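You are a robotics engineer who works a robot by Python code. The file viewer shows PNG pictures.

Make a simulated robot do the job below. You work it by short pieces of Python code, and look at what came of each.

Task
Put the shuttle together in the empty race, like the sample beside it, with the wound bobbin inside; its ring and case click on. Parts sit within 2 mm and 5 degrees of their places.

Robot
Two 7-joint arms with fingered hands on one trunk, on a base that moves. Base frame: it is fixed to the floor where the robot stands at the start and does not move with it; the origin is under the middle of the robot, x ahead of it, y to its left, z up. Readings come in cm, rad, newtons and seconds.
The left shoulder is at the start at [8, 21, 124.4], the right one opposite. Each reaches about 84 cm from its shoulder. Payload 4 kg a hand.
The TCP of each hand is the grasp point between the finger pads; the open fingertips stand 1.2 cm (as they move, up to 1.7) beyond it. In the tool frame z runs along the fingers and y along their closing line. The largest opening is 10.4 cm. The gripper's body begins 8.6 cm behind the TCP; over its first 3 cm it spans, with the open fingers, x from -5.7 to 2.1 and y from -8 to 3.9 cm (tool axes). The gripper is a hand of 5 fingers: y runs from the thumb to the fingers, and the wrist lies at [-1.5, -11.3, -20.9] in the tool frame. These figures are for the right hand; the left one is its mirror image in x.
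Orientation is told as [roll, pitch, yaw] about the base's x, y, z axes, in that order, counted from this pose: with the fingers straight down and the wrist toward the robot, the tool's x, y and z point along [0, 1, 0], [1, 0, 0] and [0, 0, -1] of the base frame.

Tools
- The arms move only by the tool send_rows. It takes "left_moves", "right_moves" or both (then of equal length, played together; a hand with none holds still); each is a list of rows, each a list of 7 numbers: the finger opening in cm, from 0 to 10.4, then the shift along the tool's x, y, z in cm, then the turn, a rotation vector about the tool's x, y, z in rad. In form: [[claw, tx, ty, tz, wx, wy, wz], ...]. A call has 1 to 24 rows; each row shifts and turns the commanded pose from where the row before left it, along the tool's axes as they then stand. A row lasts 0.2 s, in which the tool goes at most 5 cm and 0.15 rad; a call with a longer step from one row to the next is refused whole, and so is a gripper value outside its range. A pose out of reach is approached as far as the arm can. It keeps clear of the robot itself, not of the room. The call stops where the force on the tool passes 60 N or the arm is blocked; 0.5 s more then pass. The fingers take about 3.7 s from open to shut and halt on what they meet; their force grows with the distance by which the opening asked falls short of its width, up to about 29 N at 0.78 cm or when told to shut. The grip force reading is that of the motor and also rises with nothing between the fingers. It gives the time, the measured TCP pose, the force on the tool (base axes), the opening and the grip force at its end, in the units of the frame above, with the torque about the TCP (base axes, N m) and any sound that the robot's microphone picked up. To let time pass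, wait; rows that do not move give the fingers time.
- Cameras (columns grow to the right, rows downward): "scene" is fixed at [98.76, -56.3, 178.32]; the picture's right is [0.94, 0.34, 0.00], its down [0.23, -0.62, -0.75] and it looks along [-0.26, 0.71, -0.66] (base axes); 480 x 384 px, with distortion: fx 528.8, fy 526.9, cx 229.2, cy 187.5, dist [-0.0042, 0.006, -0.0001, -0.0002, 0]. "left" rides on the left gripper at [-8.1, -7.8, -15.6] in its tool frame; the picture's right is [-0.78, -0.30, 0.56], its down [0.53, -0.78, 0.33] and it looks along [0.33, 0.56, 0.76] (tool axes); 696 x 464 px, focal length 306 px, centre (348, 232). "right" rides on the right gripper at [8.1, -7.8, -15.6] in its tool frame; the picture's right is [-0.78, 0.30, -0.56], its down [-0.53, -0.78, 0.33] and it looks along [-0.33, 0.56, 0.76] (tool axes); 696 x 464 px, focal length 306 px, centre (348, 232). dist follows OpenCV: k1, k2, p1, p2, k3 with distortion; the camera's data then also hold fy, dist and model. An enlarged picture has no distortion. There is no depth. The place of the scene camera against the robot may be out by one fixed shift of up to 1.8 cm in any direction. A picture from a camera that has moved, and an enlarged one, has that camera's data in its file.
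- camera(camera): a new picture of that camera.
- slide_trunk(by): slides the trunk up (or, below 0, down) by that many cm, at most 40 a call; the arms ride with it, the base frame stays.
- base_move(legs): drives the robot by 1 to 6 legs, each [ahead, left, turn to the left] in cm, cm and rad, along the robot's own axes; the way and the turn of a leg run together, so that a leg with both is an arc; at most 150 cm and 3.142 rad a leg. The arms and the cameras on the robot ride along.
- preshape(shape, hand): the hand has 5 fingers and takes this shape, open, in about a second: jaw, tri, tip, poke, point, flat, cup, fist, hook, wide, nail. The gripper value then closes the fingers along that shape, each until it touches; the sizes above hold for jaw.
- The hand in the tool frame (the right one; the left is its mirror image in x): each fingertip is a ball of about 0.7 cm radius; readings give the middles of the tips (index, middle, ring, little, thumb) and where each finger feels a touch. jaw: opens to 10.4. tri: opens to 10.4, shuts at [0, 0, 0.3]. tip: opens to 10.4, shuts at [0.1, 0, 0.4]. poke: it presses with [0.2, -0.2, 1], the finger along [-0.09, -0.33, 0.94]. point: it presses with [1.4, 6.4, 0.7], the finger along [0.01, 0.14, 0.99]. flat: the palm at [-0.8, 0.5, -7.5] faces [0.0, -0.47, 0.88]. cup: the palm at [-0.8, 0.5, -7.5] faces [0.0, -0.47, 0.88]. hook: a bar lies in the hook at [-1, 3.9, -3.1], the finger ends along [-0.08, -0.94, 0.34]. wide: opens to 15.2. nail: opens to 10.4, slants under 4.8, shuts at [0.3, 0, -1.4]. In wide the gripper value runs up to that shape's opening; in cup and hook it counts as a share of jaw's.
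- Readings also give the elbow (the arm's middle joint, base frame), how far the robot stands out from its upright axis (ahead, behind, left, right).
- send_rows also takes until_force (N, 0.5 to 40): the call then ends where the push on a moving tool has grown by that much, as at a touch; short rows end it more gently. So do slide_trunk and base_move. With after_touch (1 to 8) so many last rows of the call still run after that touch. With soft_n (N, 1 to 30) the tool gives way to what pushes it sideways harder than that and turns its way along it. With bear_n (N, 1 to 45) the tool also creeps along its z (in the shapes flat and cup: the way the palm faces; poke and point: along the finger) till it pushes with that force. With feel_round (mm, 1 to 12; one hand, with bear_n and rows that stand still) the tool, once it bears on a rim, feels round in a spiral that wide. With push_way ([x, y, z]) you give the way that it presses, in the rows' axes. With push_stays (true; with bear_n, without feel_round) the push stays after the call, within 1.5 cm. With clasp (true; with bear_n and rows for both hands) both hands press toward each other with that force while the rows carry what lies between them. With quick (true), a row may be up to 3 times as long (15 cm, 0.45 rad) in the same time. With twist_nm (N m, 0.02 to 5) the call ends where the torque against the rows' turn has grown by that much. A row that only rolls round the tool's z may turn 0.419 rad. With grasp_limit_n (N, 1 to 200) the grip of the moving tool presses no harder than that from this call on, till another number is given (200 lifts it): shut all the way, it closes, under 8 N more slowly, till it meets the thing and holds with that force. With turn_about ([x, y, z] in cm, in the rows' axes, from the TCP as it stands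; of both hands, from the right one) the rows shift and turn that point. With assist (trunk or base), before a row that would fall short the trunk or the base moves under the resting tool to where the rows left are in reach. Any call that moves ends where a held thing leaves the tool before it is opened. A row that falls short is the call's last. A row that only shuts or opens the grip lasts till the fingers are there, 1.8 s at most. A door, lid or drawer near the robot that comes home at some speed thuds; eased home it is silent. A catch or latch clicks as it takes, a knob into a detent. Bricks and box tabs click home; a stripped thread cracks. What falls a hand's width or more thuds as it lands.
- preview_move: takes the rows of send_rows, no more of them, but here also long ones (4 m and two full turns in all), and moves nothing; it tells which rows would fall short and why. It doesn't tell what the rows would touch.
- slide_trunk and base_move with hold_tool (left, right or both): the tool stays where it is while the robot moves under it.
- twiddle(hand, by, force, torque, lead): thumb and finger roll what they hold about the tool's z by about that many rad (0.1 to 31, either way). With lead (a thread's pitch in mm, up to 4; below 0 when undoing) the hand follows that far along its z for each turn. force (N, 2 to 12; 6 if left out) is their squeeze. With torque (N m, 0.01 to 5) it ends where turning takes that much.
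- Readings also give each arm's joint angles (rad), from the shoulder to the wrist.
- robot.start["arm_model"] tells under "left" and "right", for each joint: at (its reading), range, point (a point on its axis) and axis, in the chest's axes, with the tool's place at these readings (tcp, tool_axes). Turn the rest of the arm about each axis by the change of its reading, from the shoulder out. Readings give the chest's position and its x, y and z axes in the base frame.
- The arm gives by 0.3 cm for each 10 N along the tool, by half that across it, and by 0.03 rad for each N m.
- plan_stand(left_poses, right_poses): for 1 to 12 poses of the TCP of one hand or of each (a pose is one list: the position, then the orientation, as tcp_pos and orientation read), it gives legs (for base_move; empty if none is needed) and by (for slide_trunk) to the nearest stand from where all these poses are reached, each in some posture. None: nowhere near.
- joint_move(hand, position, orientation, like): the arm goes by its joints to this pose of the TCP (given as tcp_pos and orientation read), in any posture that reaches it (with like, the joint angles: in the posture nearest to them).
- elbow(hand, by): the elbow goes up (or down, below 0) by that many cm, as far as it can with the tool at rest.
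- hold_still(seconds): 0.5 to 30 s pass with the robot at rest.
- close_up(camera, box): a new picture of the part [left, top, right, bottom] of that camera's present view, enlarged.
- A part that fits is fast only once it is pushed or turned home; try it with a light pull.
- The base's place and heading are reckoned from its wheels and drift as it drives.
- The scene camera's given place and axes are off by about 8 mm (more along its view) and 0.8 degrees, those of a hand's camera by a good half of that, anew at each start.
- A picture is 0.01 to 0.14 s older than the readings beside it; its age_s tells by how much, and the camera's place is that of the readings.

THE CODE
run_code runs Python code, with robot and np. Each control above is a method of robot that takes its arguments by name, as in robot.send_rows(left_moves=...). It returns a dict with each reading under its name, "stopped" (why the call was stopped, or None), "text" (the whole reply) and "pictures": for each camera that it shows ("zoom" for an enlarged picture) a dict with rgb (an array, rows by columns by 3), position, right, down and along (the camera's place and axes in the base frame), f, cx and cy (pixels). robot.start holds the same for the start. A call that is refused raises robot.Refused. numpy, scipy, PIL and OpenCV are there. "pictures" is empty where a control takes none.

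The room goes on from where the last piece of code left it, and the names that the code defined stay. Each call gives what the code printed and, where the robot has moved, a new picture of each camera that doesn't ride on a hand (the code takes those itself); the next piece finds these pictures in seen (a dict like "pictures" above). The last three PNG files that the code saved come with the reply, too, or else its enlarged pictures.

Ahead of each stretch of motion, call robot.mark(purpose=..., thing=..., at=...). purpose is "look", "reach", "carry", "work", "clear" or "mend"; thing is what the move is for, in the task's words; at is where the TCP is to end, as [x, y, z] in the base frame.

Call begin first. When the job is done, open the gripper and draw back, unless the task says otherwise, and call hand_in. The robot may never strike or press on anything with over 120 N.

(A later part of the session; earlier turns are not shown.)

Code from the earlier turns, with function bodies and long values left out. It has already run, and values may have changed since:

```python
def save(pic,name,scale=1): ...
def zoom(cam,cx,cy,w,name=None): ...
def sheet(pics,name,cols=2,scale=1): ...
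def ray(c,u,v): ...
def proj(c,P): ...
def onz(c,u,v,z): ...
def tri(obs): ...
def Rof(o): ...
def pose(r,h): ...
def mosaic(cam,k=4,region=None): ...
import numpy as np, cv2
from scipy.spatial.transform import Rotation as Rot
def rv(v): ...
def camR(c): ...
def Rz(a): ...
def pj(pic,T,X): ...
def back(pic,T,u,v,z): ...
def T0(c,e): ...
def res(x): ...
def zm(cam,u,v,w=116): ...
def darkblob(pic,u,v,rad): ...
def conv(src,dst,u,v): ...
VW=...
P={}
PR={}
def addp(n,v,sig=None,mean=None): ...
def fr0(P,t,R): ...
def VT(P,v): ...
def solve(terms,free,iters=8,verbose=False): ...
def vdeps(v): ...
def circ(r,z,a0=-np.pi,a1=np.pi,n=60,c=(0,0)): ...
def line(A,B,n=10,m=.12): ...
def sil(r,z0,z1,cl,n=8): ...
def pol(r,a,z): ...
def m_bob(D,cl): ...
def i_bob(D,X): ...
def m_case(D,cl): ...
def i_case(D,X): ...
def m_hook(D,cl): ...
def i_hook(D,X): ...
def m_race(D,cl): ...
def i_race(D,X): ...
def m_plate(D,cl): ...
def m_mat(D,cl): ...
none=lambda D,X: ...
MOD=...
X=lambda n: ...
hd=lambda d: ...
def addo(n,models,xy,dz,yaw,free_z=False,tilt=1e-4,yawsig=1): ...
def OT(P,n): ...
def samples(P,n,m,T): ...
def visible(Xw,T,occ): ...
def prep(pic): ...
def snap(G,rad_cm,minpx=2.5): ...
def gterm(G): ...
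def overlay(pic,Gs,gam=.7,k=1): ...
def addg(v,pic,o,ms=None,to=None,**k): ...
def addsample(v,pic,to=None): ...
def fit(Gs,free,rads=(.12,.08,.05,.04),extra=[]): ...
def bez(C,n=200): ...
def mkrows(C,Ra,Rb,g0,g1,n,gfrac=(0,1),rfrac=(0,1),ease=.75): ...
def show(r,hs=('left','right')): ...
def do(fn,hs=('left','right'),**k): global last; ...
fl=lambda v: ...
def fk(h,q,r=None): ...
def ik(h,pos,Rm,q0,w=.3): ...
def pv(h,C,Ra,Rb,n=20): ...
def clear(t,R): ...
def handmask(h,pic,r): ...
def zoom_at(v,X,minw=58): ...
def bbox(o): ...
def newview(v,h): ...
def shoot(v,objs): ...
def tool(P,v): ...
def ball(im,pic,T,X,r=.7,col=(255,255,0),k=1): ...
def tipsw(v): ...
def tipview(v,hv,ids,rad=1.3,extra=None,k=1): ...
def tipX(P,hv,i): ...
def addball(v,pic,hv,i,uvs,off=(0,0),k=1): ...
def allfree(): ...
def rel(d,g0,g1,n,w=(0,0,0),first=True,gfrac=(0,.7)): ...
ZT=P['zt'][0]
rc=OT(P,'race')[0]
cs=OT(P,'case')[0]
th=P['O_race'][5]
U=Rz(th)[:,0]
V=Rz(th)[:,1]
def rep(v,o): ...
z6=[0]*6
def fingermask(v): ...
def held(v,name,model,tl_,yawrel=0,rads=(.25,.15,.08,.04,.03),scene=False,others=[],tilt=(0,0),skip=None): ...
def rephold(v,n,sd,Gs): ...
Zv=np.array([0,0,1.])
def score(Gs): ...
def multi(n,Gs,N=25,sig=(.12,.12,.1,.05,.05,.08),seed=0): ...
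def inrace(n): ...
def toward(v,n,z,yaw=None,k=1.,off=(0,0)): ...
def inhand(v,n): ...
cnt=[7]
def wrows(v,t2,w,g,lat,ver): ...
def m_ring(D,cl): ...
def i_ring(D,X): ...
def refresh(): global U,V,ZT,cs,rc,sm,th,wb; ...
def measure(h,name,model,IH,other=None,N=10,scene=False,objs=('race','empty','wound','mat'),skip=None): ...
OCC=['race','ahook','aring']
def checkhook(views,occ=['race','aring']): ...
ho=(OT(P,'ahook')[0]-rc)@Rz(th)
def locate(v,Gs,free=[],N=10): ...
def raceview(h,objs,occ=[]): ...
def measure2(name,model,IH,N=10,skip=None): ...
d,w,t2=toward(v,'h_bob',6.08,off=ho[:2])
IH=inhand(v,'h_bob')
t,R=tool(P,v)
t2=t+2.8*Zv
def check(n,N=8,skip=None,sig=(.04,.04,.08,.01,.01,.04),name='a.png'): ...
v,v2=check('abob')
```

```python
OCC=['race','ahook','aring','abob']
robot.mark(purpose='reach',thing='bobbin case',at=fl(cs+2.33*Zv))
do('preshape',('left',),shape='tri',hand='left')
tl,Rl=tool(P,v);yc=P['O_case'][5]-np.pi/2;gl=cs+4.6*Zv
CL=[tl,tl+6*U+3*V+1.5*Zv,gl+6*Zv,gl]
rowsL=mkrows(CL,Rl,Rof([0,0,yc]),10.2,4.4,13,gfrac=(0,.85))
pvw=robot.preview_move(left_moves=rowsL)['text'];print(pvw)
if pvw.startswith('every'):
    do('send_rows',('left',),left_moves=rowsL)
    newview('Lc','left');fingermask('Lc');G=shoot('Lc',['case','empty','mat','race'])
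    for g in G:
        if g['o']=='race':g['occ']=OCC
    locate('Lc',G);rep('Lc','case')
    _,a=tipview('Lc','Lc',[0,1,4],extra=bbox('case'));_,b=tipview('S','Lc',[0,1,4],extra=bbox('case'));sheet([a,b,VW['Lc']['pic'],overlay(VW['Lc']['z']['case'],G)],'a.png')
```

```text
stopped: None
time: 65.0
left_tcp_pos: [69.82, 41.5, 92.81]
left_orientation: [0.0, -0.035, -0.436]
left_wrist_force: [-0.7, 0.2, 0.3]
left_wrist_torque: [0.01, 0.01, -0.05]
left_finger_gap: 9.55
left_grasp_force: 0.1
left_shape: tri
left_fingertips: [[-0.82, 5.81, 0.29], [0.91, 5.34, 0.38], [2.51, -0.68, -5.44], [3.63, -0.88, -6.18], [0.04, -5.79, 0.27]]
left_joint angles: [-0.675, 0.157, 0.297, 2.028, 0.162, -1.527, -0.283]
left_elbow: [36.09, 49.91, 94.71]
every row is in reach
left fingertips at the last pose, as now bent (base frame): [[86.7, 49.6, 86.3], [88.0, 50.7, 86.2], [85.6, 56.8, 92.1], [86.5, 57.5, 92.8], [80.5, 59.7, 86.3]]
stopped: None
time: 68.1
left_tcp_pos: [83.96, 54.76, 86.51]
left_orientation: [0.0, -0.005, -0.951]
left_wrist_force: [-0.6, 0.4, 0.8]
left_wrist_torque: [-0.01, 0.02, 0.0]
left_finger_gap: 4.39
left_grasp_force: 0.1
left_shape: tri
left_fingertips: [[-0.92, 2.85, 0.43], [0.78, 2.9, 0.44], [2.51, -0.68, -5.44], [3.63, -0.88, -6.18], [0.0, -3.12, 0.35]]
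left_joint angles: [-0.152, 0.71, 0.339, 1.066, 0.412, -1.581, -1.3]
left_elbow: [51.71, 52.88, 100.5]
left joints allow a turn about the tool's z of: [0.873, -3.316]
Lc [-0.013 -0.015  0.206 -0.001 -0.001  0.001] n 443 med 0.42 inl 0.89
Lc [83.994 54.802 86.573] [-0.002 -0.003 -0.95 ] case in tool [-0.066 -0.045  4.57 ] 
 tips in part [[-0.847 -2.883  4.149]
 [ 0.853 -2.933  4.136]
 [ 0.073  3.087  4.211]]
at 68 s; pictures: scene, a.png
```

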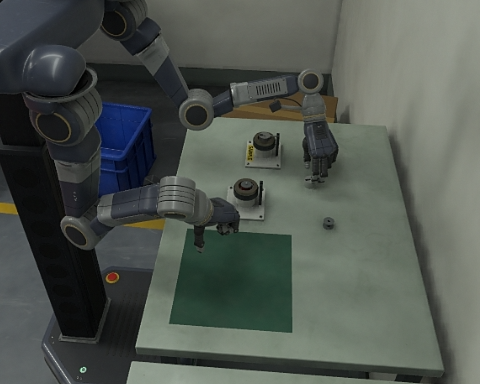

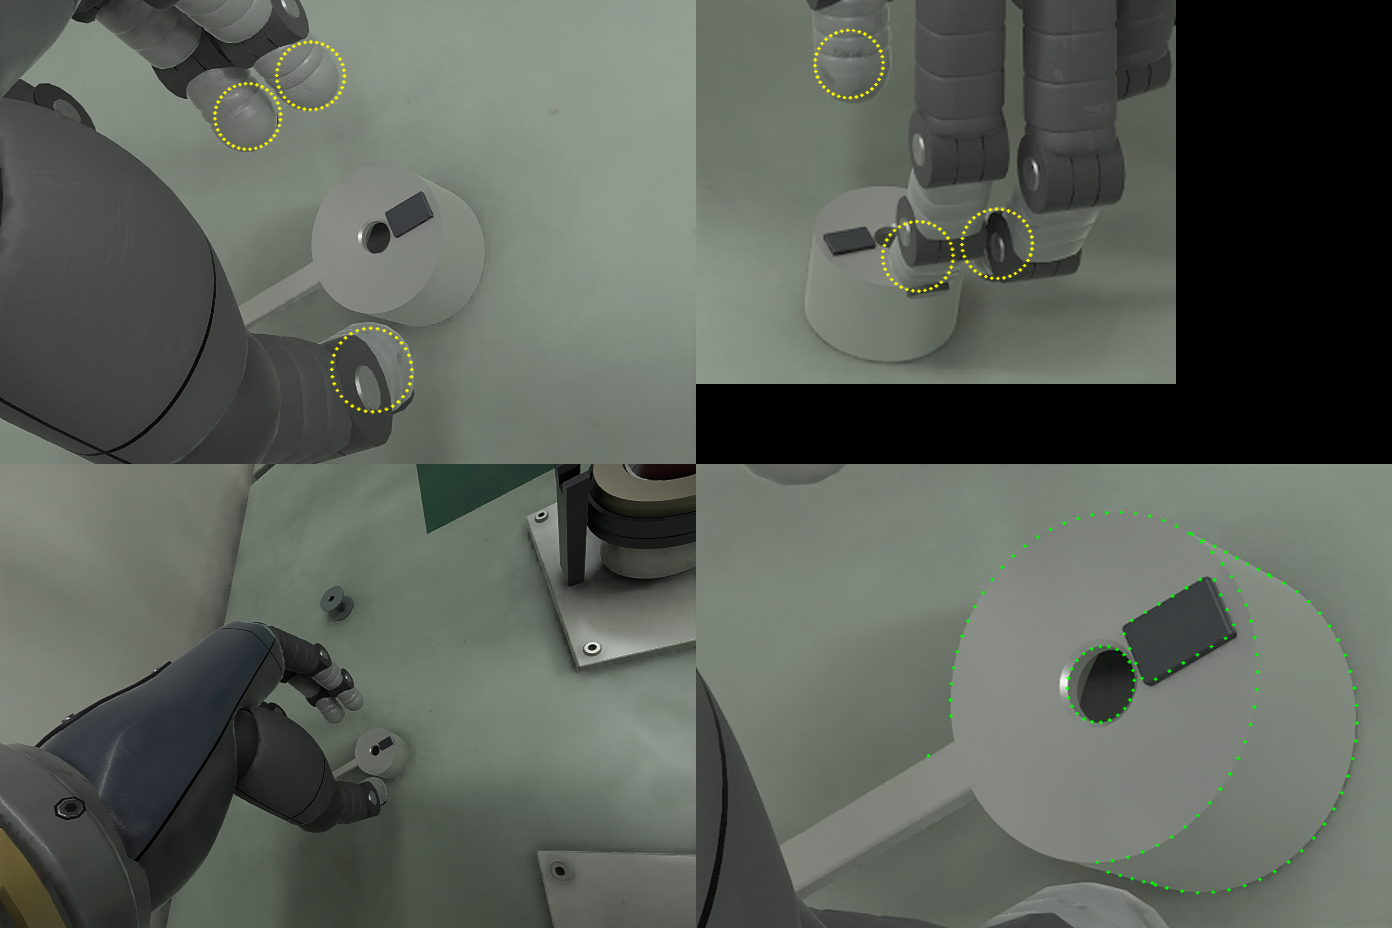

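```python
GLc=G
do('send_rows',('left',),left_moves=rel([-.06,0,2.24],4.4,4.1,5))
newview('Lc2','left');fingermask('Lc2');G=shoot('Lc2',['case','empty','mat','race'])
for g in G:
    if g['o']=='race':g['occ']=OCC
locate('Lc2',G);rep('Lc2','case')
_,a=tipview('Lc2','Lc2',[0,1,4],extra=bbox('case'));_,b=tipview(v2,'Lc2',[0,1,4],extra=bbox('case'));sheet([a,b],'a.png')
```

```text
stopped: None
time: 69.6
left_tcp_pos: [84.02, 54.61, 84.32]
left_orientation: [0.0, -0.005, -0.951]
left_wrist_force: [0.6, 0.5, 0.2]
left_wrist_torque: [0.0, 0.01, 0.02]
left_finger_gap: 4.19
left_grasp_force: 0.0
left_shape: tri
left_fingertips: [[-0.86, 2.79, 0.4], [0.9, 2.8, 0.4], [2.51, -0.68, -5.44], [3.63, -0.88, -6.18], [-0.04, -2.87, 0.26]]
left_joint angles: [-0.15, 0.689, 0.34, 1.023, 0.419, -1.524, -1.332]
left_elbow: [51.09, 53.02, 100.31]
left joints allow a turn about the tool's z of: [0.873, -3.142]
Lc2 [ 0.008 -0.004  0.153  0.001  0.     0.001] n 373 med 0.32 inl 0.91
Lc2 [83.92  54.752 84.329] [-0.001 -0.003 -0.948] case in tool [ 0.018 -0.037  2.326] 
 tips in part [[-0.872 -2.821  1.937]
 [ 0.888 -2.829  1.934]
 [-0.059  2.84   2.056]]
at 70 s; pictures: scene, a.png
```

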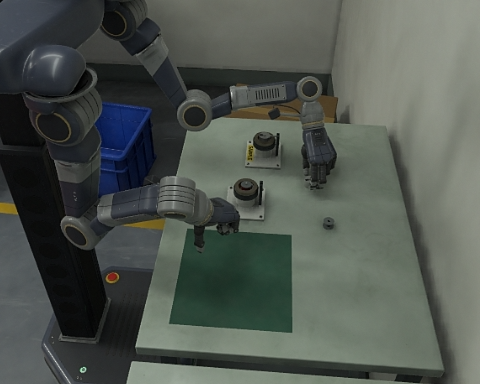

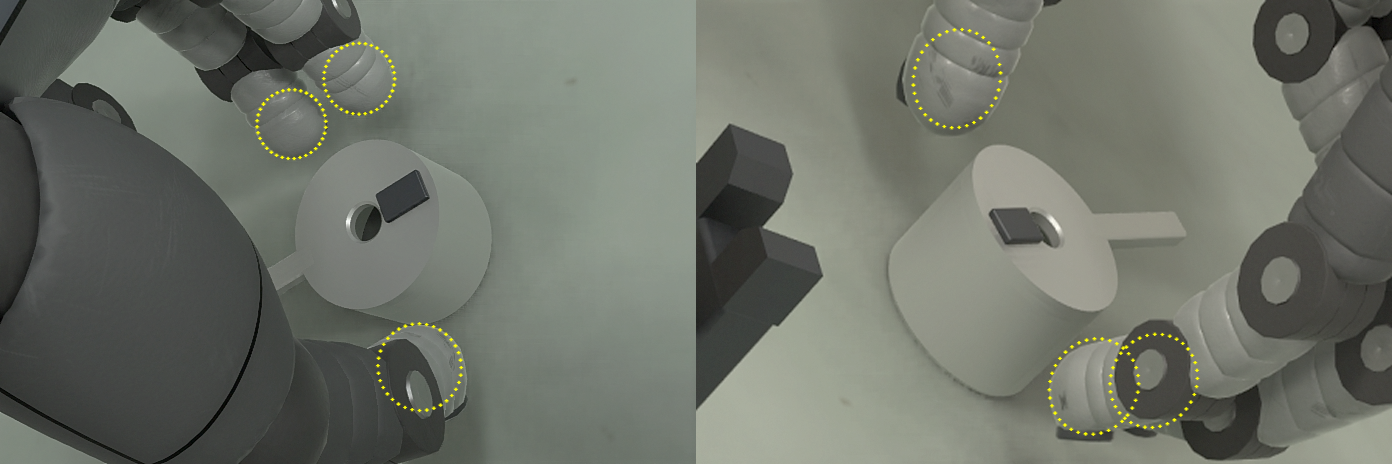

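```python
r=do('send_rows',('left',),left_moves=[[1.8]+z6]*3,grasp_limit_n=11)
if 'left_touch' in r and r['left_grasp_force']>6:
    robot.mark(purpose='carry',thing='bobbin case',at=fl(rc+7.65*Zv))
    do('send_rows',('left',),left_moves=[[1.8,0,0,-d,0,0,0] for d in (.4,.8,1.1)])
    newview('Lc3','left');fingermask('Lc3');G=shoot('Lc3',['empty','mat','race'])
    for g in G:
        if g['o']=='race':g['occ']=OCC
    locate('Lc3',G)
    Ga,za=held('Lc3','case','case',[0,-.04,2.33],np.pi/2,others=[v2]);sd=multi('h_case',Ga,10);rephold('Lc3','h_case',sd,Ga)
    sheet([overlay(z,Ga) for z in za],'a.png')
```

```text
stopped: None
time: 71.0
left_tcp_pos: [84.02, 54.58, 84.33]
left_orientation: [0.0, -0.005, -0.951]
left_wrist_force: [-0.2, 0.3, -0.2]
left_mean force: [-0.06, -0.04, 0.18]
left_wrist_torque: [-0.02, 0.0, -0.04]
left_finger_gap: 2.52
left_grasp_force: 10.9
left_shape: tri
left_fingertips: [[-0.82, 1.85, 0.42], [0.91, 1.99, 0.35], [2.51, -0.71, -6.23], [3.63, -0.69, -6.87], [0.07, -2.03, 0.33]]
left_touch: [[-0.77, 1.48, 0.33], [0.61, 1.58, 0.35], -, -, [0.11, -1.4, 0.33]]
left_joint angles: [-0.152, 0.689, 0.34, 1.023, 0.419, -1.524, -1.33]
left_elbow: [51.09, 53.02, 100.31]
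left joints allow a turn about the tool's z of: [0.873, -3.142]
stopped: None
time: 72.0
left_tcp_pos: [83.97, 54.67, 86.55]
left_orientation: [0.0, -0.005, -0.951]
left_wrist_force: [-0.3, -0.4, 0.0]
left_wrist_torque: [0.01, -0.01, -0.01]
left_finger_gap: 2.51
left_grasp_force: 10.8
left_shape: tri
left_fingertips: [[-0.82, 1.85, 0.42], [0.77, 2.05, 0.36], [2.53, -0.42, -6.55], [3.65, -0.41, -7.12], [0.07, -2.03, 0.33]]
left_touch: [[-0.79, 1.49, 0.4], [0.62, 1.55, 0.37], -, -, [0.05, -1.38, 0.34]]
left_joint angles: [-0.169, 0.712, 0.365, 1.07, 0.396, -1.583, -1.306]
left_elbow: [51.62, 52.53, 100.35]
left joints allow a turn about the tool's z of: [0.873, -3.316]
Lc3 [-0.068 -0.077 -0.006 -0.001 -0.002  0.001] n 329 med 0.33 inl 0.87
h_case [84.    54.661  2.293 -0.015 -0.003  0.618] sd [0.011 0.009 0.006 0.005 0.006 0.007] 
 in tool [0.048 0.079 2.226] axis in tool [-0.006  0.01   1.   ] yawrel 1.566 inl [('Lc3', 74, 0.7), ('R21', 74, 0.51)]
h_case [83.986 54.671  2.287 -0.003  0.016  0.716] sd [0.011 0.009 0.006 0.004 0.005 0.009] 
 in tool [0.043 0.063 2.232] axis in tool [-0.015 -0.011  1.   ] yawrel 1.664 inl [('Lc3', 76, 0.8), ('R21', 75, 0.53)]
at 72 s; pictures: scene, a.png
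```

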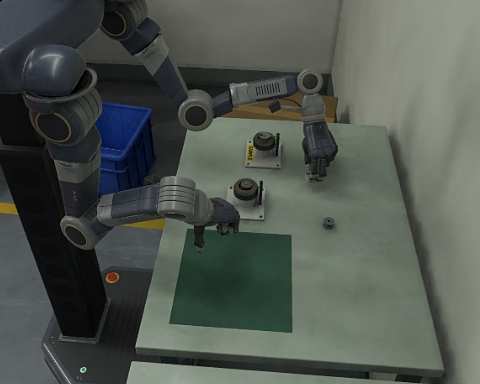

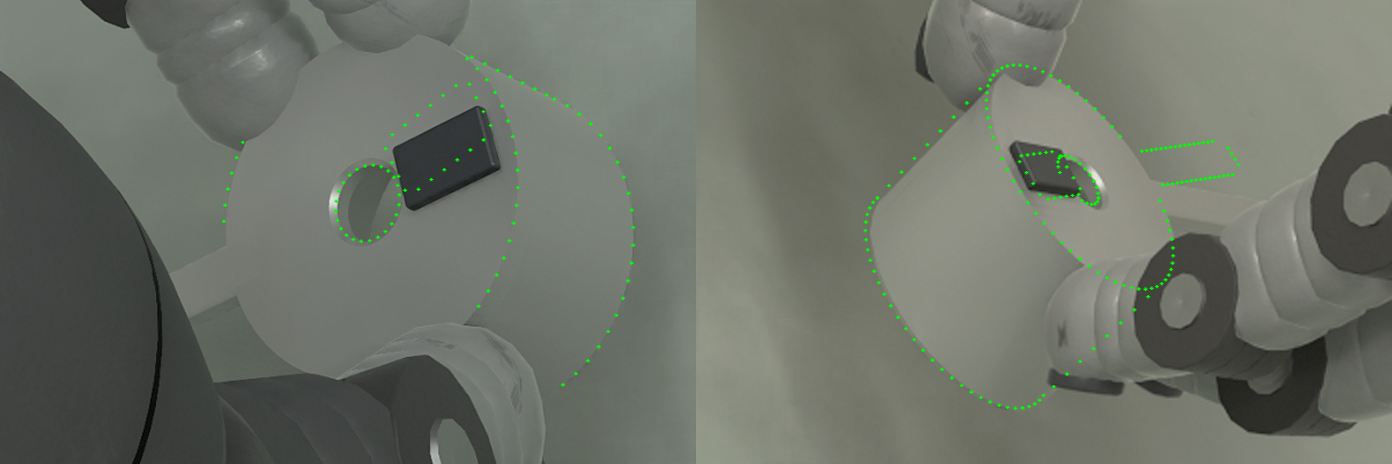

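```python
v2,G2=raceview('right',('race','srace','mat'));locate(v2,G2,N=4)
T=VT(P,'Lc');z=VW['Lc']['z']['case'];to,Ro=OT(P,'case')
for u in [(1123,627),(1207,577),(1232,630),(1145,682)]: print((back(z,T,u[0]-696,u[1]-464,ZT+2.2)-to)@Ro)
for u in [(955,741),(780,846),(969,786),(794,891)]: print('horn',(back(z,T,u[0]-696,u[1]-464,ZT+2.094)-to)@Ro)
T=VT(P,'Lc3');z=za[0];zz=ZT+P['O_h_case'][2]
q=np.array([back(z,T,*u,zz+2.2) for u in [(393,149),(480,106),(495,166),(407,206)]]);print(hd(q[0]-q[1]),hd(q[3]-q[2]),hd(OT(P,'h_case')[0]-q.mean(0)))
h_=np.array([back(z,T,*u,zz+2.094) for u in [(226,245),(169,275),(238,293),(184,319)]]);print(hd(h_.mean(0)-q.mean(0)))
BODY=np.array([(0,275),(35,275),(165,190),(220,155),(265,152),(292,185),(290,235),(318,268),(300,360),(240,335),(215,395),(155,464),(0,464)])
Ga,za=held('Lc3','case','case',[0.04,.06,2.23],hd(h_.mean(0)-q.mean(0))+.95,others=[v2],rads=(.08,.04,.03));sd=multi('h_case',Ga,10,(.05,.05,.05,.02,.02,.02));rephold('Lc3','h_case',sd,Ga)
sheet([overlay(z,Ga) for z in za],'a.png')
```

```text
R22 [-0.067  0.094 -0.046  0.001 -0.001 -0.001] n 640 med 0.47 inl 0.9
[-0.469 -0.294  2.199]
[-1.382 -0.293  2.199]
[-1.399  0.255  2.199]
[-0.467  0.265  2.199]
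horn [ 1.547 -0.224  2.093]
horn [ 3.687 -0.215  2.093]
horn [1.561 0.229 2.093]
horn [3.676 0.254 2.093]
0.5198348707337619 0.4997128674992593 0.5403426655801554
0.5335030852443701
h_case [83.996 54.668  2.277 -0.005  0.014  0.531] sd [0.008 0.008 0.005 0.004 0.004 0.009] 
 in tool [0.049 0.071 2.242] axis in tool [-0.014 -0.007  1.   ] yawrel 1.479 inl [('Lc3', 91, 0.8), ('R22', 107, 0.5)]
h_case [84.    54.668  2.273  0.001  0.019  0.507] sd [0.008 0.008 0.005 0.004 0.004 0.005] 
 in tool [0.052 0.074 2.246] axis in tool [-0.015 -0.015  1.   ] yawrel 1.455 inl [('Lc3', 80, 0.75), ('R22', 130, 0.62)]
at 72 s; pictures: a.png
```

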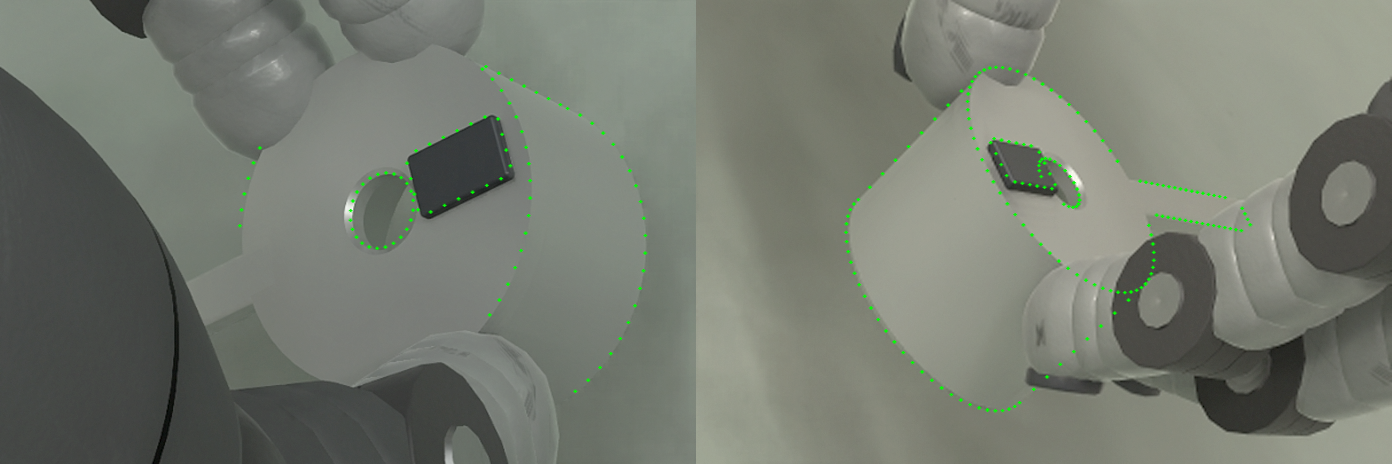

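```python
def m_case(D,cl):
    R,h,rh,L,w,hz,l0,l1,lw,lz,zb,ht=D
    o=dict(t=circ(R,h,.25,2*np.pi-.25),b=circ(R,zb,n=80),s=sil(R,zb,h,cl,12),hole=circ(rh,h-.05,n=24),h1=line([R,w,hz],[L,w,hz],24,.04),h2=line([R,-w,hz],[L,-w,hz],24,.04),h3=line([L,w,hz],[L,-w,hz],4,.25),
      h4=line([R,w,hz-ht],[L,w,hz-ht],24,.04),h5=line([R,-w,hz-ht],[L,-w,hz-ht],24,.04))
    zz=lambda near:h if near else lz
    o.update(l1=line([-l0,lw,zz(cl[1]>lw)],[-l1,lw,zz(cl[1]>lw)],8),l2=line([-l0,-lw,zz(cl[1]<-lw)],[-l1,-lw,zz(cl[1]<-lw)],8),l3=line([-l0,-lw,zz(cl[0]>-l0)],[-l0,lw,zz(cl[0]>-l0)],5),l4=line([-l1,-lw,zz(cl[0]<-l1)],[-l1,lw,zz(cl[0]<-l1)],5))
    return o
def i_case(D,X):
    r=np.hypot(X[...,0],X[...,1]);z=X[...,2];return ((r<D[0]-.01)&(r>D[2]+.08)&(z>.01+D[10])&(z<D[1]-.01))|((X[...,0]>1)&(X[...,0]<D[3])&(abs(X[...,1])<D[4]-.01)&(z<D[5]-.02)&(z>D[5]-D[11]+.01))
MOD['case']=(m_case,i_case);addp('D_case',[1.571,2.094,.342,4.083,.235,2.08,.45,1.42,.3,2.2,.04,.25],[.003,.002,.01,.02,.02,.02,.03,.03,.03,.03,.05,.1])
P['O_h_case'][5]=.52
sd,c=fit(Ga,['O_h_case','D_case'],(.06,.04,.03,.025));print(P['D_case']);rephold('Lc3','h_case',sd,Ga);sheet([overlay(z,Ga) for z in za],'b.png')
IH=inhand('Lc3','h_case');tl,Rl=tool(P,'Lc3');ho=(OT(P,'abob')[0]-rc)@Rz(th)
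d,w,gl=toward('Lc3','h_case',7.55,th,off=ho[:2])
CL=[tl,tl+9*Zv,gl+5*U+4*V+5*Zv,gl+4.5*Zv,gl];print(((bez(CL,11)-rc)@Rz(th)).round(1),w)
rowsL=mkrows(CL,Rl,Rl@rv(w),1.8,1.8,16,ease=.9,rfrac=(0,.85))
pvw=robot.preview_move(left_moves=rowsL)['text'];print(pvw)
if pvw.startswith('every'):
    robot.mark(purpose='carry',thing='bobbin case',at=fl(rc+7.6*Zv))
    do('send_rows',('left',),left_moves=rowsL)
    v=measure2('case','case',IH,N=14)
```

```text
[1.571 2.094 0.34  4.083 0.253 2.074 0.457 1.403 0.297 2.195 0.038 0.198]
h_case [83.997 54.667  2.273  0.001  0.023  0.507] sd [0.008 0.008 0.006 0.004 0.004 0.006] 
 in tool [0.049 0.072 2.245] axis in tool [-0.018 -0.018  1.   ] yawrel 1.454 inl [('Lc3', 93, 0.61), ('R22', 181, 0.85)]
[[17.   9.1  4.5]
 [16.4  8.8  7.7]
 [14.7  8.1 10. ]
 [12.4  7.  11.7]
 [ 9.8  5.8 12.8]
 [ 7.1  4.4 13.4]
 [ 4.7  3.1 13.5]
 [ 2.7  1.9 13.2]
 [ 1.1  1.  12.5]
 [ 0.2  0.3 11.4]
 [-0.1  0.1  9.8]] [-0.016  0.016  0.241]
every row is in reach
left fingertips at the last pose, as now bent (base frame): [[69.6, 39.5, 91.5], [71.3, 40.1, 91.5], [71.8, 43.1, 98.5], [72.9, 43.5, 99.0], [69.0, 43.5, 91.6]]
stopped: None
time: 75.6
left_tcp_pos: [69.8, 41.67, 91.88]
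left_orientation: [0.017, -0.014, -1.197]
left_wrist_force: [-0.7, -0.2, 0.2]
left_wrist_torque: [-0.01, 0.01, 0.02]
left_finger_gap: 2.44
left_grasp_force: 11.4
left_shape: tri
left_fingertips: [[-0.82, 1.85, 0.42], [0.88, 1.98, 0.38], [2.5, -0.38, -6.49], [3.65, -0.41, -7.12], [0.07, -2.03, 0.33]]
left_touch: [[-0.73, 1.43, 0.35], [0.63, 1.57, 0.39], -, -, [0.09, -1.38, 0.39]]
left_joint angles: [-0.483, 0.353, 0.318, 1.777, 0.538, -1.845, -1.072]
left_elbow: [41.73, 49.24, 95.67]
left joints allow a turn about the tool's z of: [2.793, -4.538]
L23 [-0.061  0.054  0.12   0.     0.    -0.001] n 611 med 0.03 inl 0.93
R24 [-0.074  0.093 -0.058  0.001 -0.002 -0.001] n 590 med 0.47 inl 0.87
h_case [69.768 41.59   7.577  0.007  0.014  0.273] sd [0.005 0.007 0.004 0.004 0.003 0.004] 
 in tool [0.03  0.049 2.288] axis in tool [-0.028 -0.024  0.999] yawrel 1.468 inl [('L23', 104, 0.97), ('R24', 157, 0.72), ('S', 146, 0.71)]
IN RACE h_case [-0.079  0.138  7.577] axis [ 0.012 -0.011  1.   ] yaw 0.007
at 76 s; pictures: scene, b.png, a.png
```

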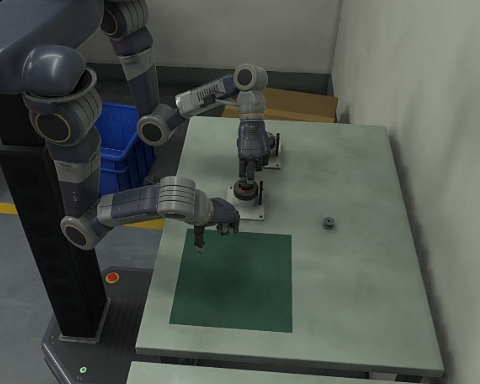

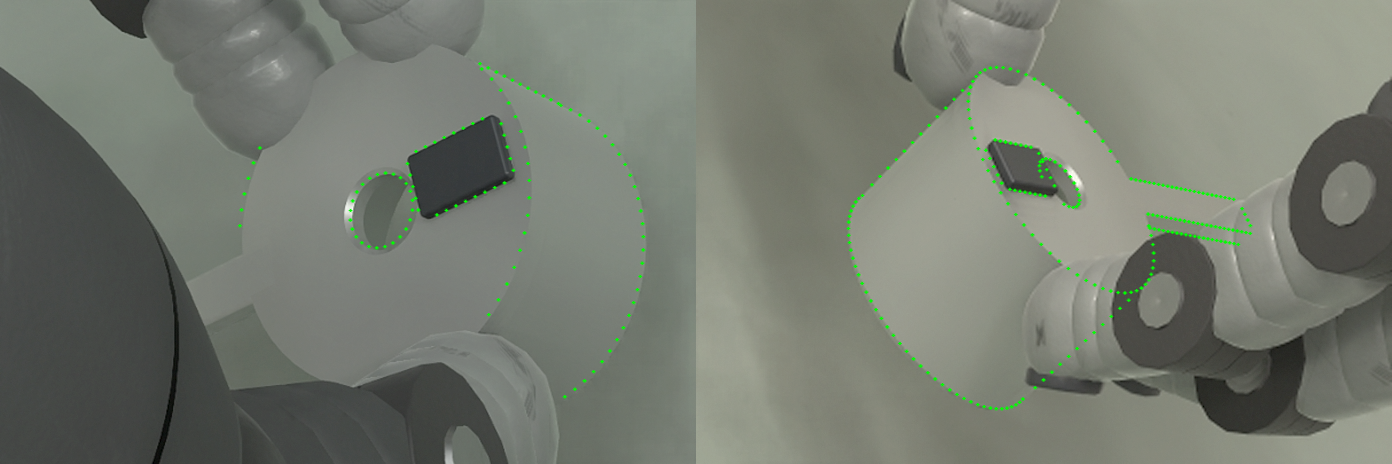

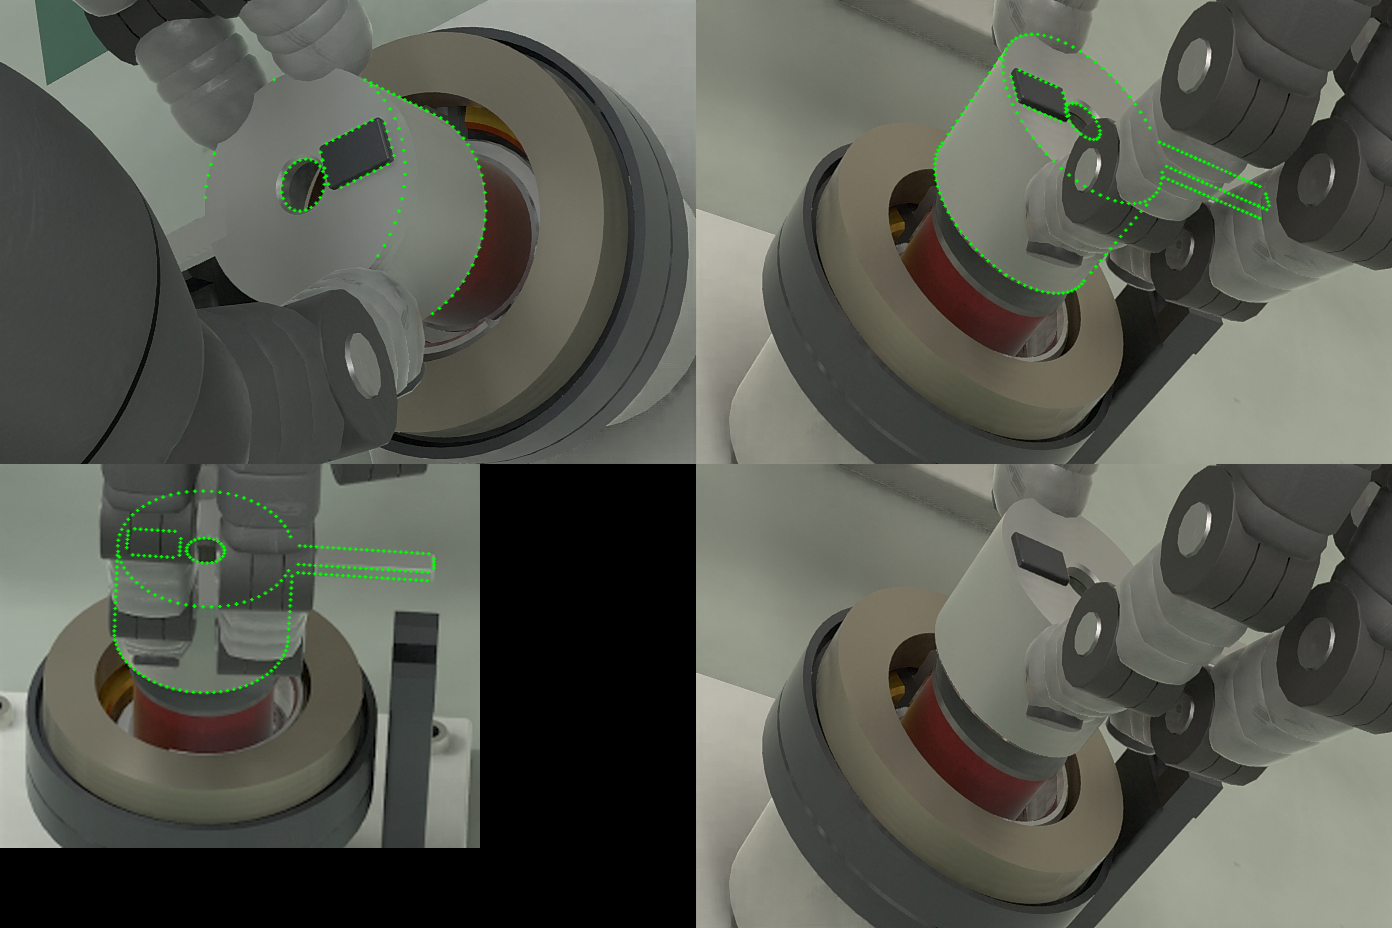

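```python
d,w,t2=toward(v,'h_case',6.5,th,off=ho[:2]);print(d,w,t2);IH=inhand(v,'h_case')
do('send_rows',('left',),left_moves=wrows(v,t2,w,1.8,[.7,1,1,1,1,1],[.08,.2,.36,.56,.8,1]),until_force=3.5)
v=measure2('case','case',IH,N=10)
```

```text
[0.04  0.102 1.082] [-0.012  0.01   0.007] [69.772 41.55  90.787]
stopped: None
time: 77.1
left_tcp_pos: [69.76, 41.57, 90.81]
left_orientation: [0.024, -0.022, -1.196]
left_wrist_force: [-0.6, 0.2, -0.9]
left_wrist_torque: [0.02, 0.02, 0.0]
left_finger_gap: 2.5
left_grasp_force: 10.8
left_shape: tri
left_fingertips: [[-0.82, 1.85, 0.42], [1.03, 1.9, 0.28], [2.5, -0.38, -6.49], [3.65, -0.41, -7.12], [0.07, -2.03, 0.33]]
left_touch: [[-0.77, 1.47, 0.39], [0.6, 1.48, 0.3], -, -, [-0.06, -1.49, 0.3]]
left_joint angles: [-0.485, 0.326, 0.319, 1.765, 0.546, -1.803, -1.094]
left_elbow: [41.09, 49.05, 95.3]
left joints allow a turn about the tool's z of: [2.793, -4.538]
L25 [-0.044 -0.04   0.152  0.     0.     0.   ] n 588 med 0.02 inl 0.91
R26 [-0.07   0.087 -0.059  0.001 -0.001 -0.001] n 562 med 0.48 inl 0.87
h_case [69.937 41.516  6.562  0.004 -0.028  0.286] sd [0.005 0.007 0.004 0.004 0.003 0.004] 
 in tool [0.088 0.058 2.264] axis in tool [ 0.003 -0.014  1.   ] yawrel 1.482 inl [('L25', 113, 0.94), ('R26', 170, 0.61), ('S', 160, 0.57)]
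IN RACE h_case [0.064 0.022 6.562] axis [-0.028  0.003  1.   ] yaw 0.021
at 77 s; pictures: scene, a.png
```

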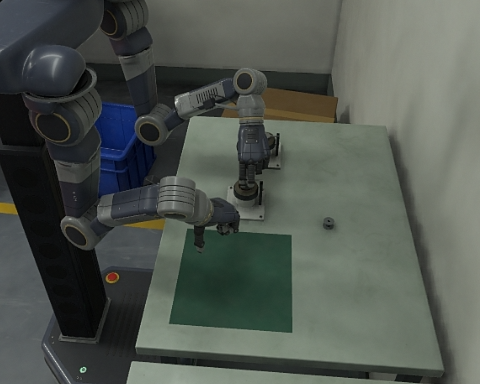

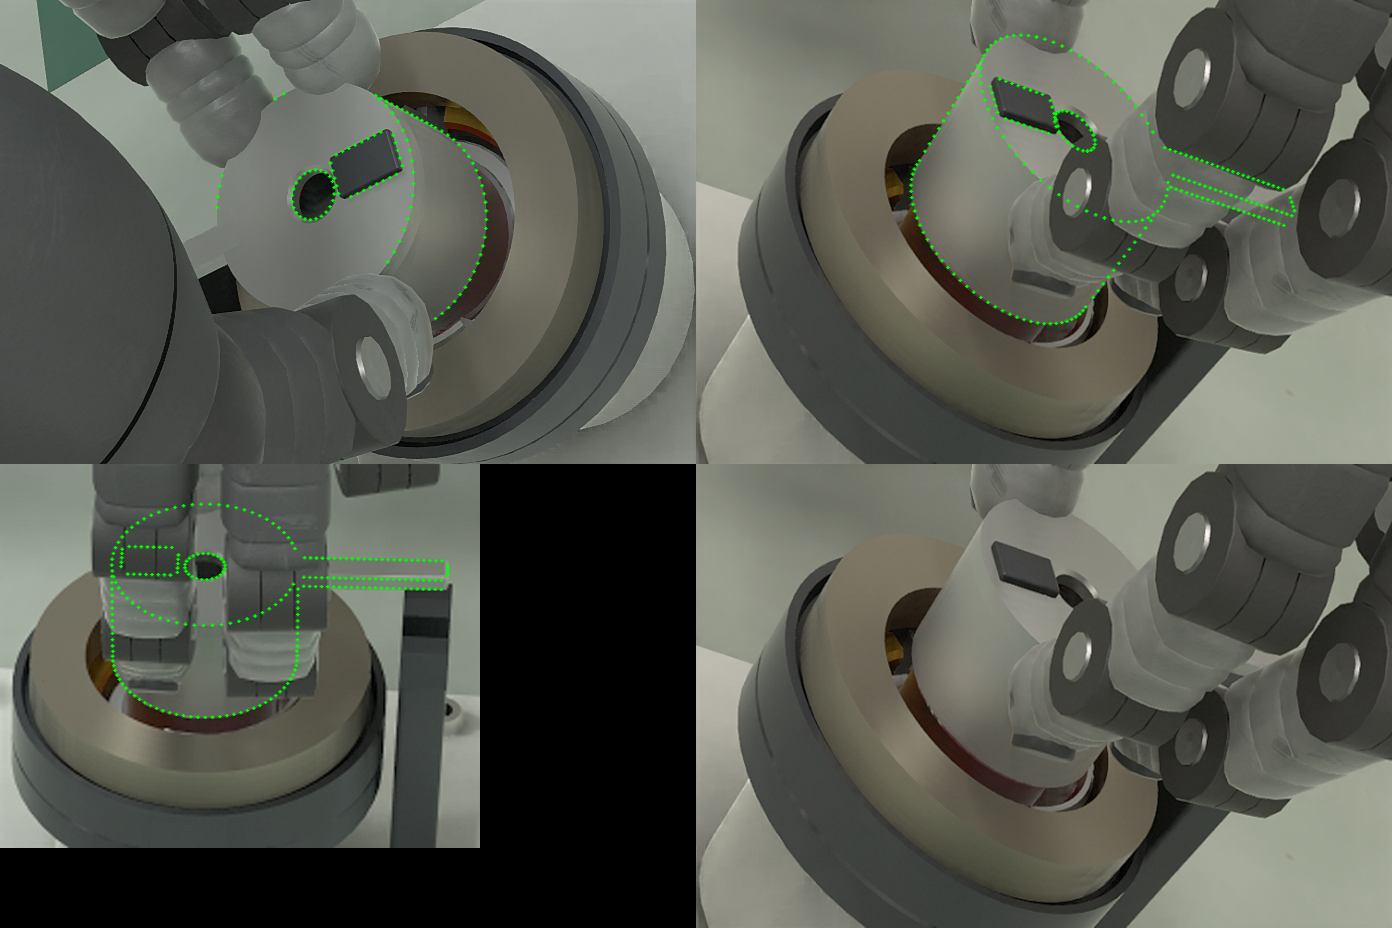

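```python
d,w,t2=toward(v,'h_case',5.25,th,k=.75,off=ho[:2]);print(d,w,t2);IH=inhand(v,'h_case')
do('send_rows',('left',),left_moves=wrows(v,t2,w,1.8,[.7,1,1,1,1,1,1,1],[.08,.2,.34,.48,.62,.76,.89,1]),until_force=6)
v=measure2('case','case',IH,N=10)
```

```text
[-0.031 -0.005  1.309] [ 0.005 -0.021  0.015] [69.775 41.54  89.515]
stopped: stopped in row 8 (left hand): the force on the tool changed by as much as was asked; the commanded pose now lies on the row's line, as far along as the tool got
time: 79.5
left_tcp_pos: [69.9, 41.44, 89.92]
left_orientation: [0.007, -0.019, -1.213]
left_wrist_force: [-1.4, -0.2, 2.2]
left_wrist_torque: [0.03, 0.06, 0.03]
left_finger_gap: 2.4
left_grasp_force: 11.1
left_shape: tri
left_fingertips: [[-0.82, 1.85, 0.42], [0.81, 1.81, 0.25], [2.5, -0.38, -6.49], [3.65, -0.41, -7.12], [0.07, -2.03, 0.33]]
left_touch: [[-0.68, 1.35, 0.41], [0.59, 1.46, 0.28], -, -, [-0.04, -1.7, 0.47]]
left_joint angles: [-0.478, 0.328, 0.316, 1.726, 0.552, -1.796, -1.117]
left_elbow: [41.0, 49.22, 95.5]
left joints allow a turn about the tool's z of: [2.793, -4.538]
stopped in row 8 (left hand): the force on the tool changed by as much as was asked; the commanded pose now lies on the row's line, as far along as the tool got
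L27 [-0.086 -0.034  0.061  0.001  0.    -0.001] n 522 med 0.02 inl 0.93
R28 [-0.053  0.09  -0.055  0.001 -0.001 -0.001] n 549 med 0.48 inl 0.86
h_case [69.915 41.454  5.595 -0.012 -0.014  0.256] sd [0.007 0.009 0.005 0.004 0.003 0.005] 
 in tool [0.044 0.043 2.289] axis in tool [ 0.001 -0.001  1.   ] yawrel 1.468 inl [('L27', 98, 0.97), ('R28', 114, 0.84), ('S', 117, 0.54)]
IN RACE h_case [ 0.027 -0.032  5.595] axis [-0.01   0.016  1.   ] yaw -0.01
at 79 s; pictures: scene, a.png
```

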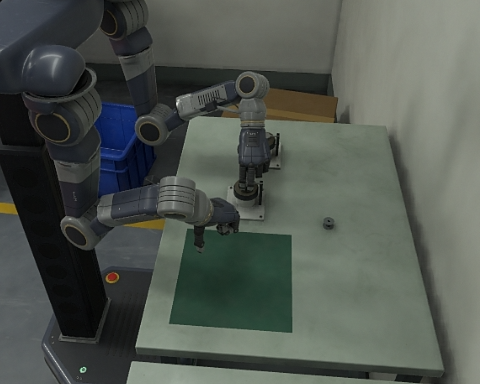

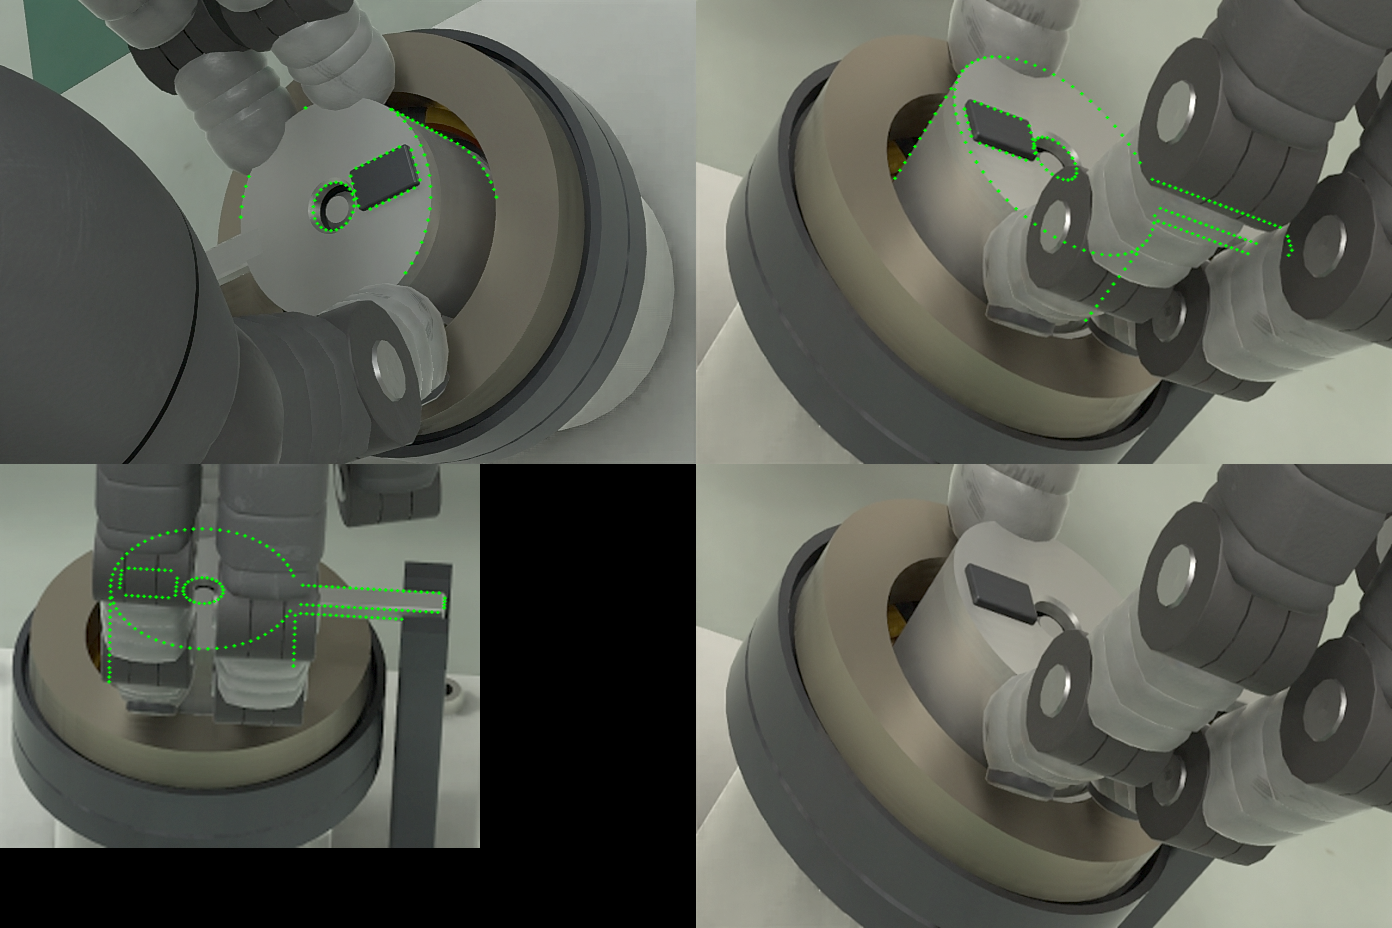

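```python
t,R=tool(P,v)
robot.mark(purpose='work',thing='bobbin case',at=fl(rc+7.92*Zv))
do('send_rows',('left',),left_moves=[[2.7,0,0,-.06,0,0,0],[3.6]+z6,[3.6,0,0,-.2,0,0,0]])
IH2=(IH[0]+[0,0,.4],IH[1]);v=measure2('case','case',IH2,N=16)
```

```text
stopped: None
time: 81.0
left_tcp_pos: [70.01, 41.59, 90.11]
left_orientation: [0.008, -0.023, -1.213]
left_wrist_force: [-0.9, 0.5, -0.2]
left_wrist_torque: [-0.02, 0.02, -0.01]
left_finger_gap: 3.57
left_grasp_force: 0.0
left_shape: tri
left_fingertips: [[-0.91, 2.41, 0.37], [0.81, 2.48, 0.36], [2.52, -0.61, -5.78], [3.59, -0.78, -6.18], [-0.01, -2.56, 0.36]]
left_joint angles: [-0.476, 0.332, 0.316, 1.728, 0.553, -1.801, -1.115]
left_elbow: [41.34, 49.33, 95.37]
left joints allow a turn about the tool's z of: [2.793, -4.538]
L29 [-0.17   0.01   0.142 -0.002  0.001 -0.001] n 518 med 0.27 inl 0.93
R30 [-0.069  0.089 -0.055  0.001 -0.002 -0.001] n 547 med 0.47 inl 0.84
h_case [69.867 41.478  5.449 -0.001  0.     0.279] sd [0.006 0.007 0.004 0.003 0.003 0.004] 
 in tool [-0.085  0.013  2.623] axis in tool [-0.009 -0.019  1.   ] yawrel 1.492 inl [('L29', 115, 0.86), ('R30', 134, 0.7), ('S', 111, 0.59)]
IN RACE h_case [-0.014  0.005  5.449] axis [0.    0.001 1.   ] yaw 0.014
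at 81 s; pictures: scene, a.png
```

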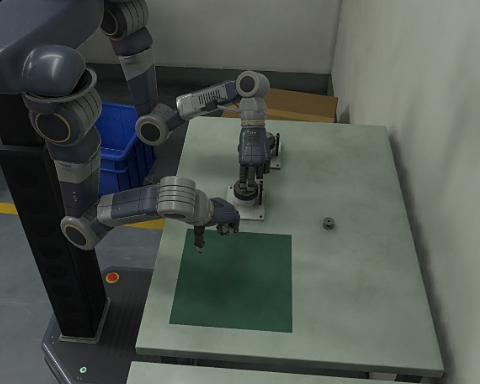

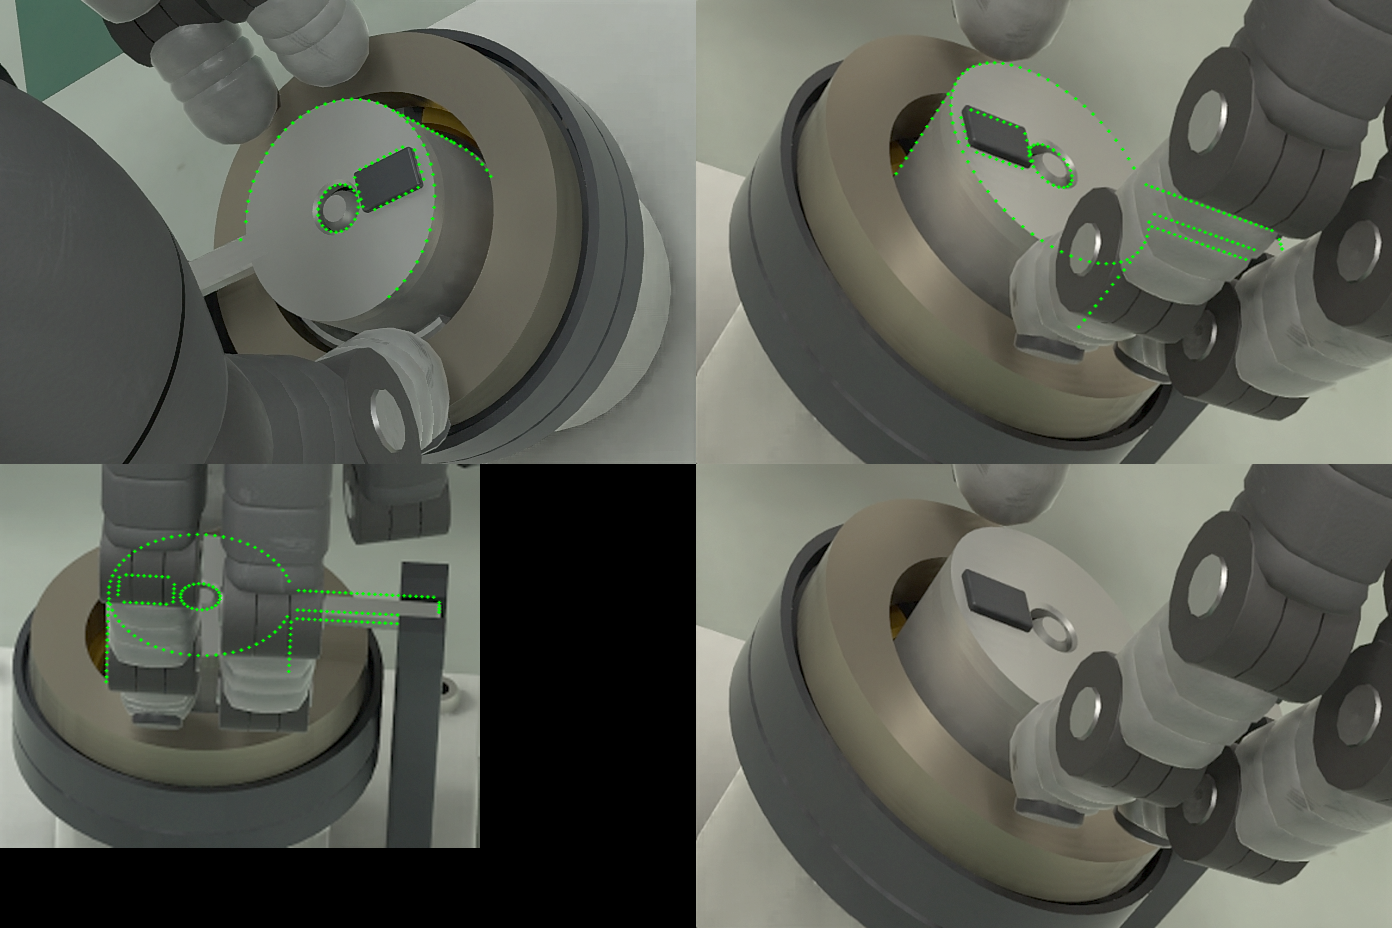

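```python
IH=inhand(v,'h_case');t,R=tool(P,v)
robot.mark(purpose='work',thing='bobbin case',at=fl(rc+7.92*Zv))
r=do('send_rows',('left',),left_moves=[[3.2,-.1,0,0,0,0,0],[1.7]+z6,[1.7]+z6],grasp_limit_n=11)
if 'heard' not in r['text']:
    r=do('send_rows',('left',),left_moves=wrows(v,t-.55*Zv,[0,0,0],1.7,[0]*5,[.2,.4,.6,.8,1]),until_force=10)
v=measure2('case','case',(IH[0]+[.1,0,0],IH[1]),N=14)
```

```text
stopped: None
time: 82.7
left_tcp_pos: [69.89, 41.53, 90.18]
left_orientation: [0.01, -0.023, -1.213]
left_wrist_force: [-0.8, 0.8, 3.6]
left_mean force: [-0.32, 0.72, 2.94]
left_wrist_torque: [0.03, 0.0, 0.03]
left_finger_gap: 2.4
left_grasp_force: 5.1
left_shape: tri
left_fingertips: [[-0.9, 1.68, 0.4], [0.84, 1.74, 0.25], [2.48, -0.67, -6.13], [3.55, -0.8, -6.69], [-0.1, -1.84, 0.2]]
left_touch: [[-0.77, 1.33, 0.77], [0.6, 1.47, 0.77], -, -, [0.03, -1.43, 0.72]]
left_joint angles: [-0.476, 0.332, 0.316, 1.733, 0.553, -1.805, -1.112]
left_elbow: [41.34, 49.33, 95.37]
left joints allow a turn about the tool's z of: [2.793, -4.538]
heard: snap
L31 [-0.084 -0.05   0.1   -0.     0.     0.   ] n 581 med 0.11 inl 0.93
R32 [-0.083  0.089 -0.047  0.001 -0.002 -0.001] n 564 med 0.48 inl 0.85
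h_case [69.793 41.6    5.455  0.001 -0.008  0.379] sd [0.01  0.011 0.006 0.006 0.005 0.007] 
 in tool [ 0.024 -0.082  2.758] axis in tool [-0.001 -0.018  1.   ] yawrel 1.592 inl [('L31', 78, 0.63), ('R32', 73, 0.56), ('S', 77, 0.38)]
IN RACE h_case [-0.052  0.142  5.455] axis [-0.008  0.001  1.   ] yaw 0.114
at 83 s; pictures: scene, a.png
```

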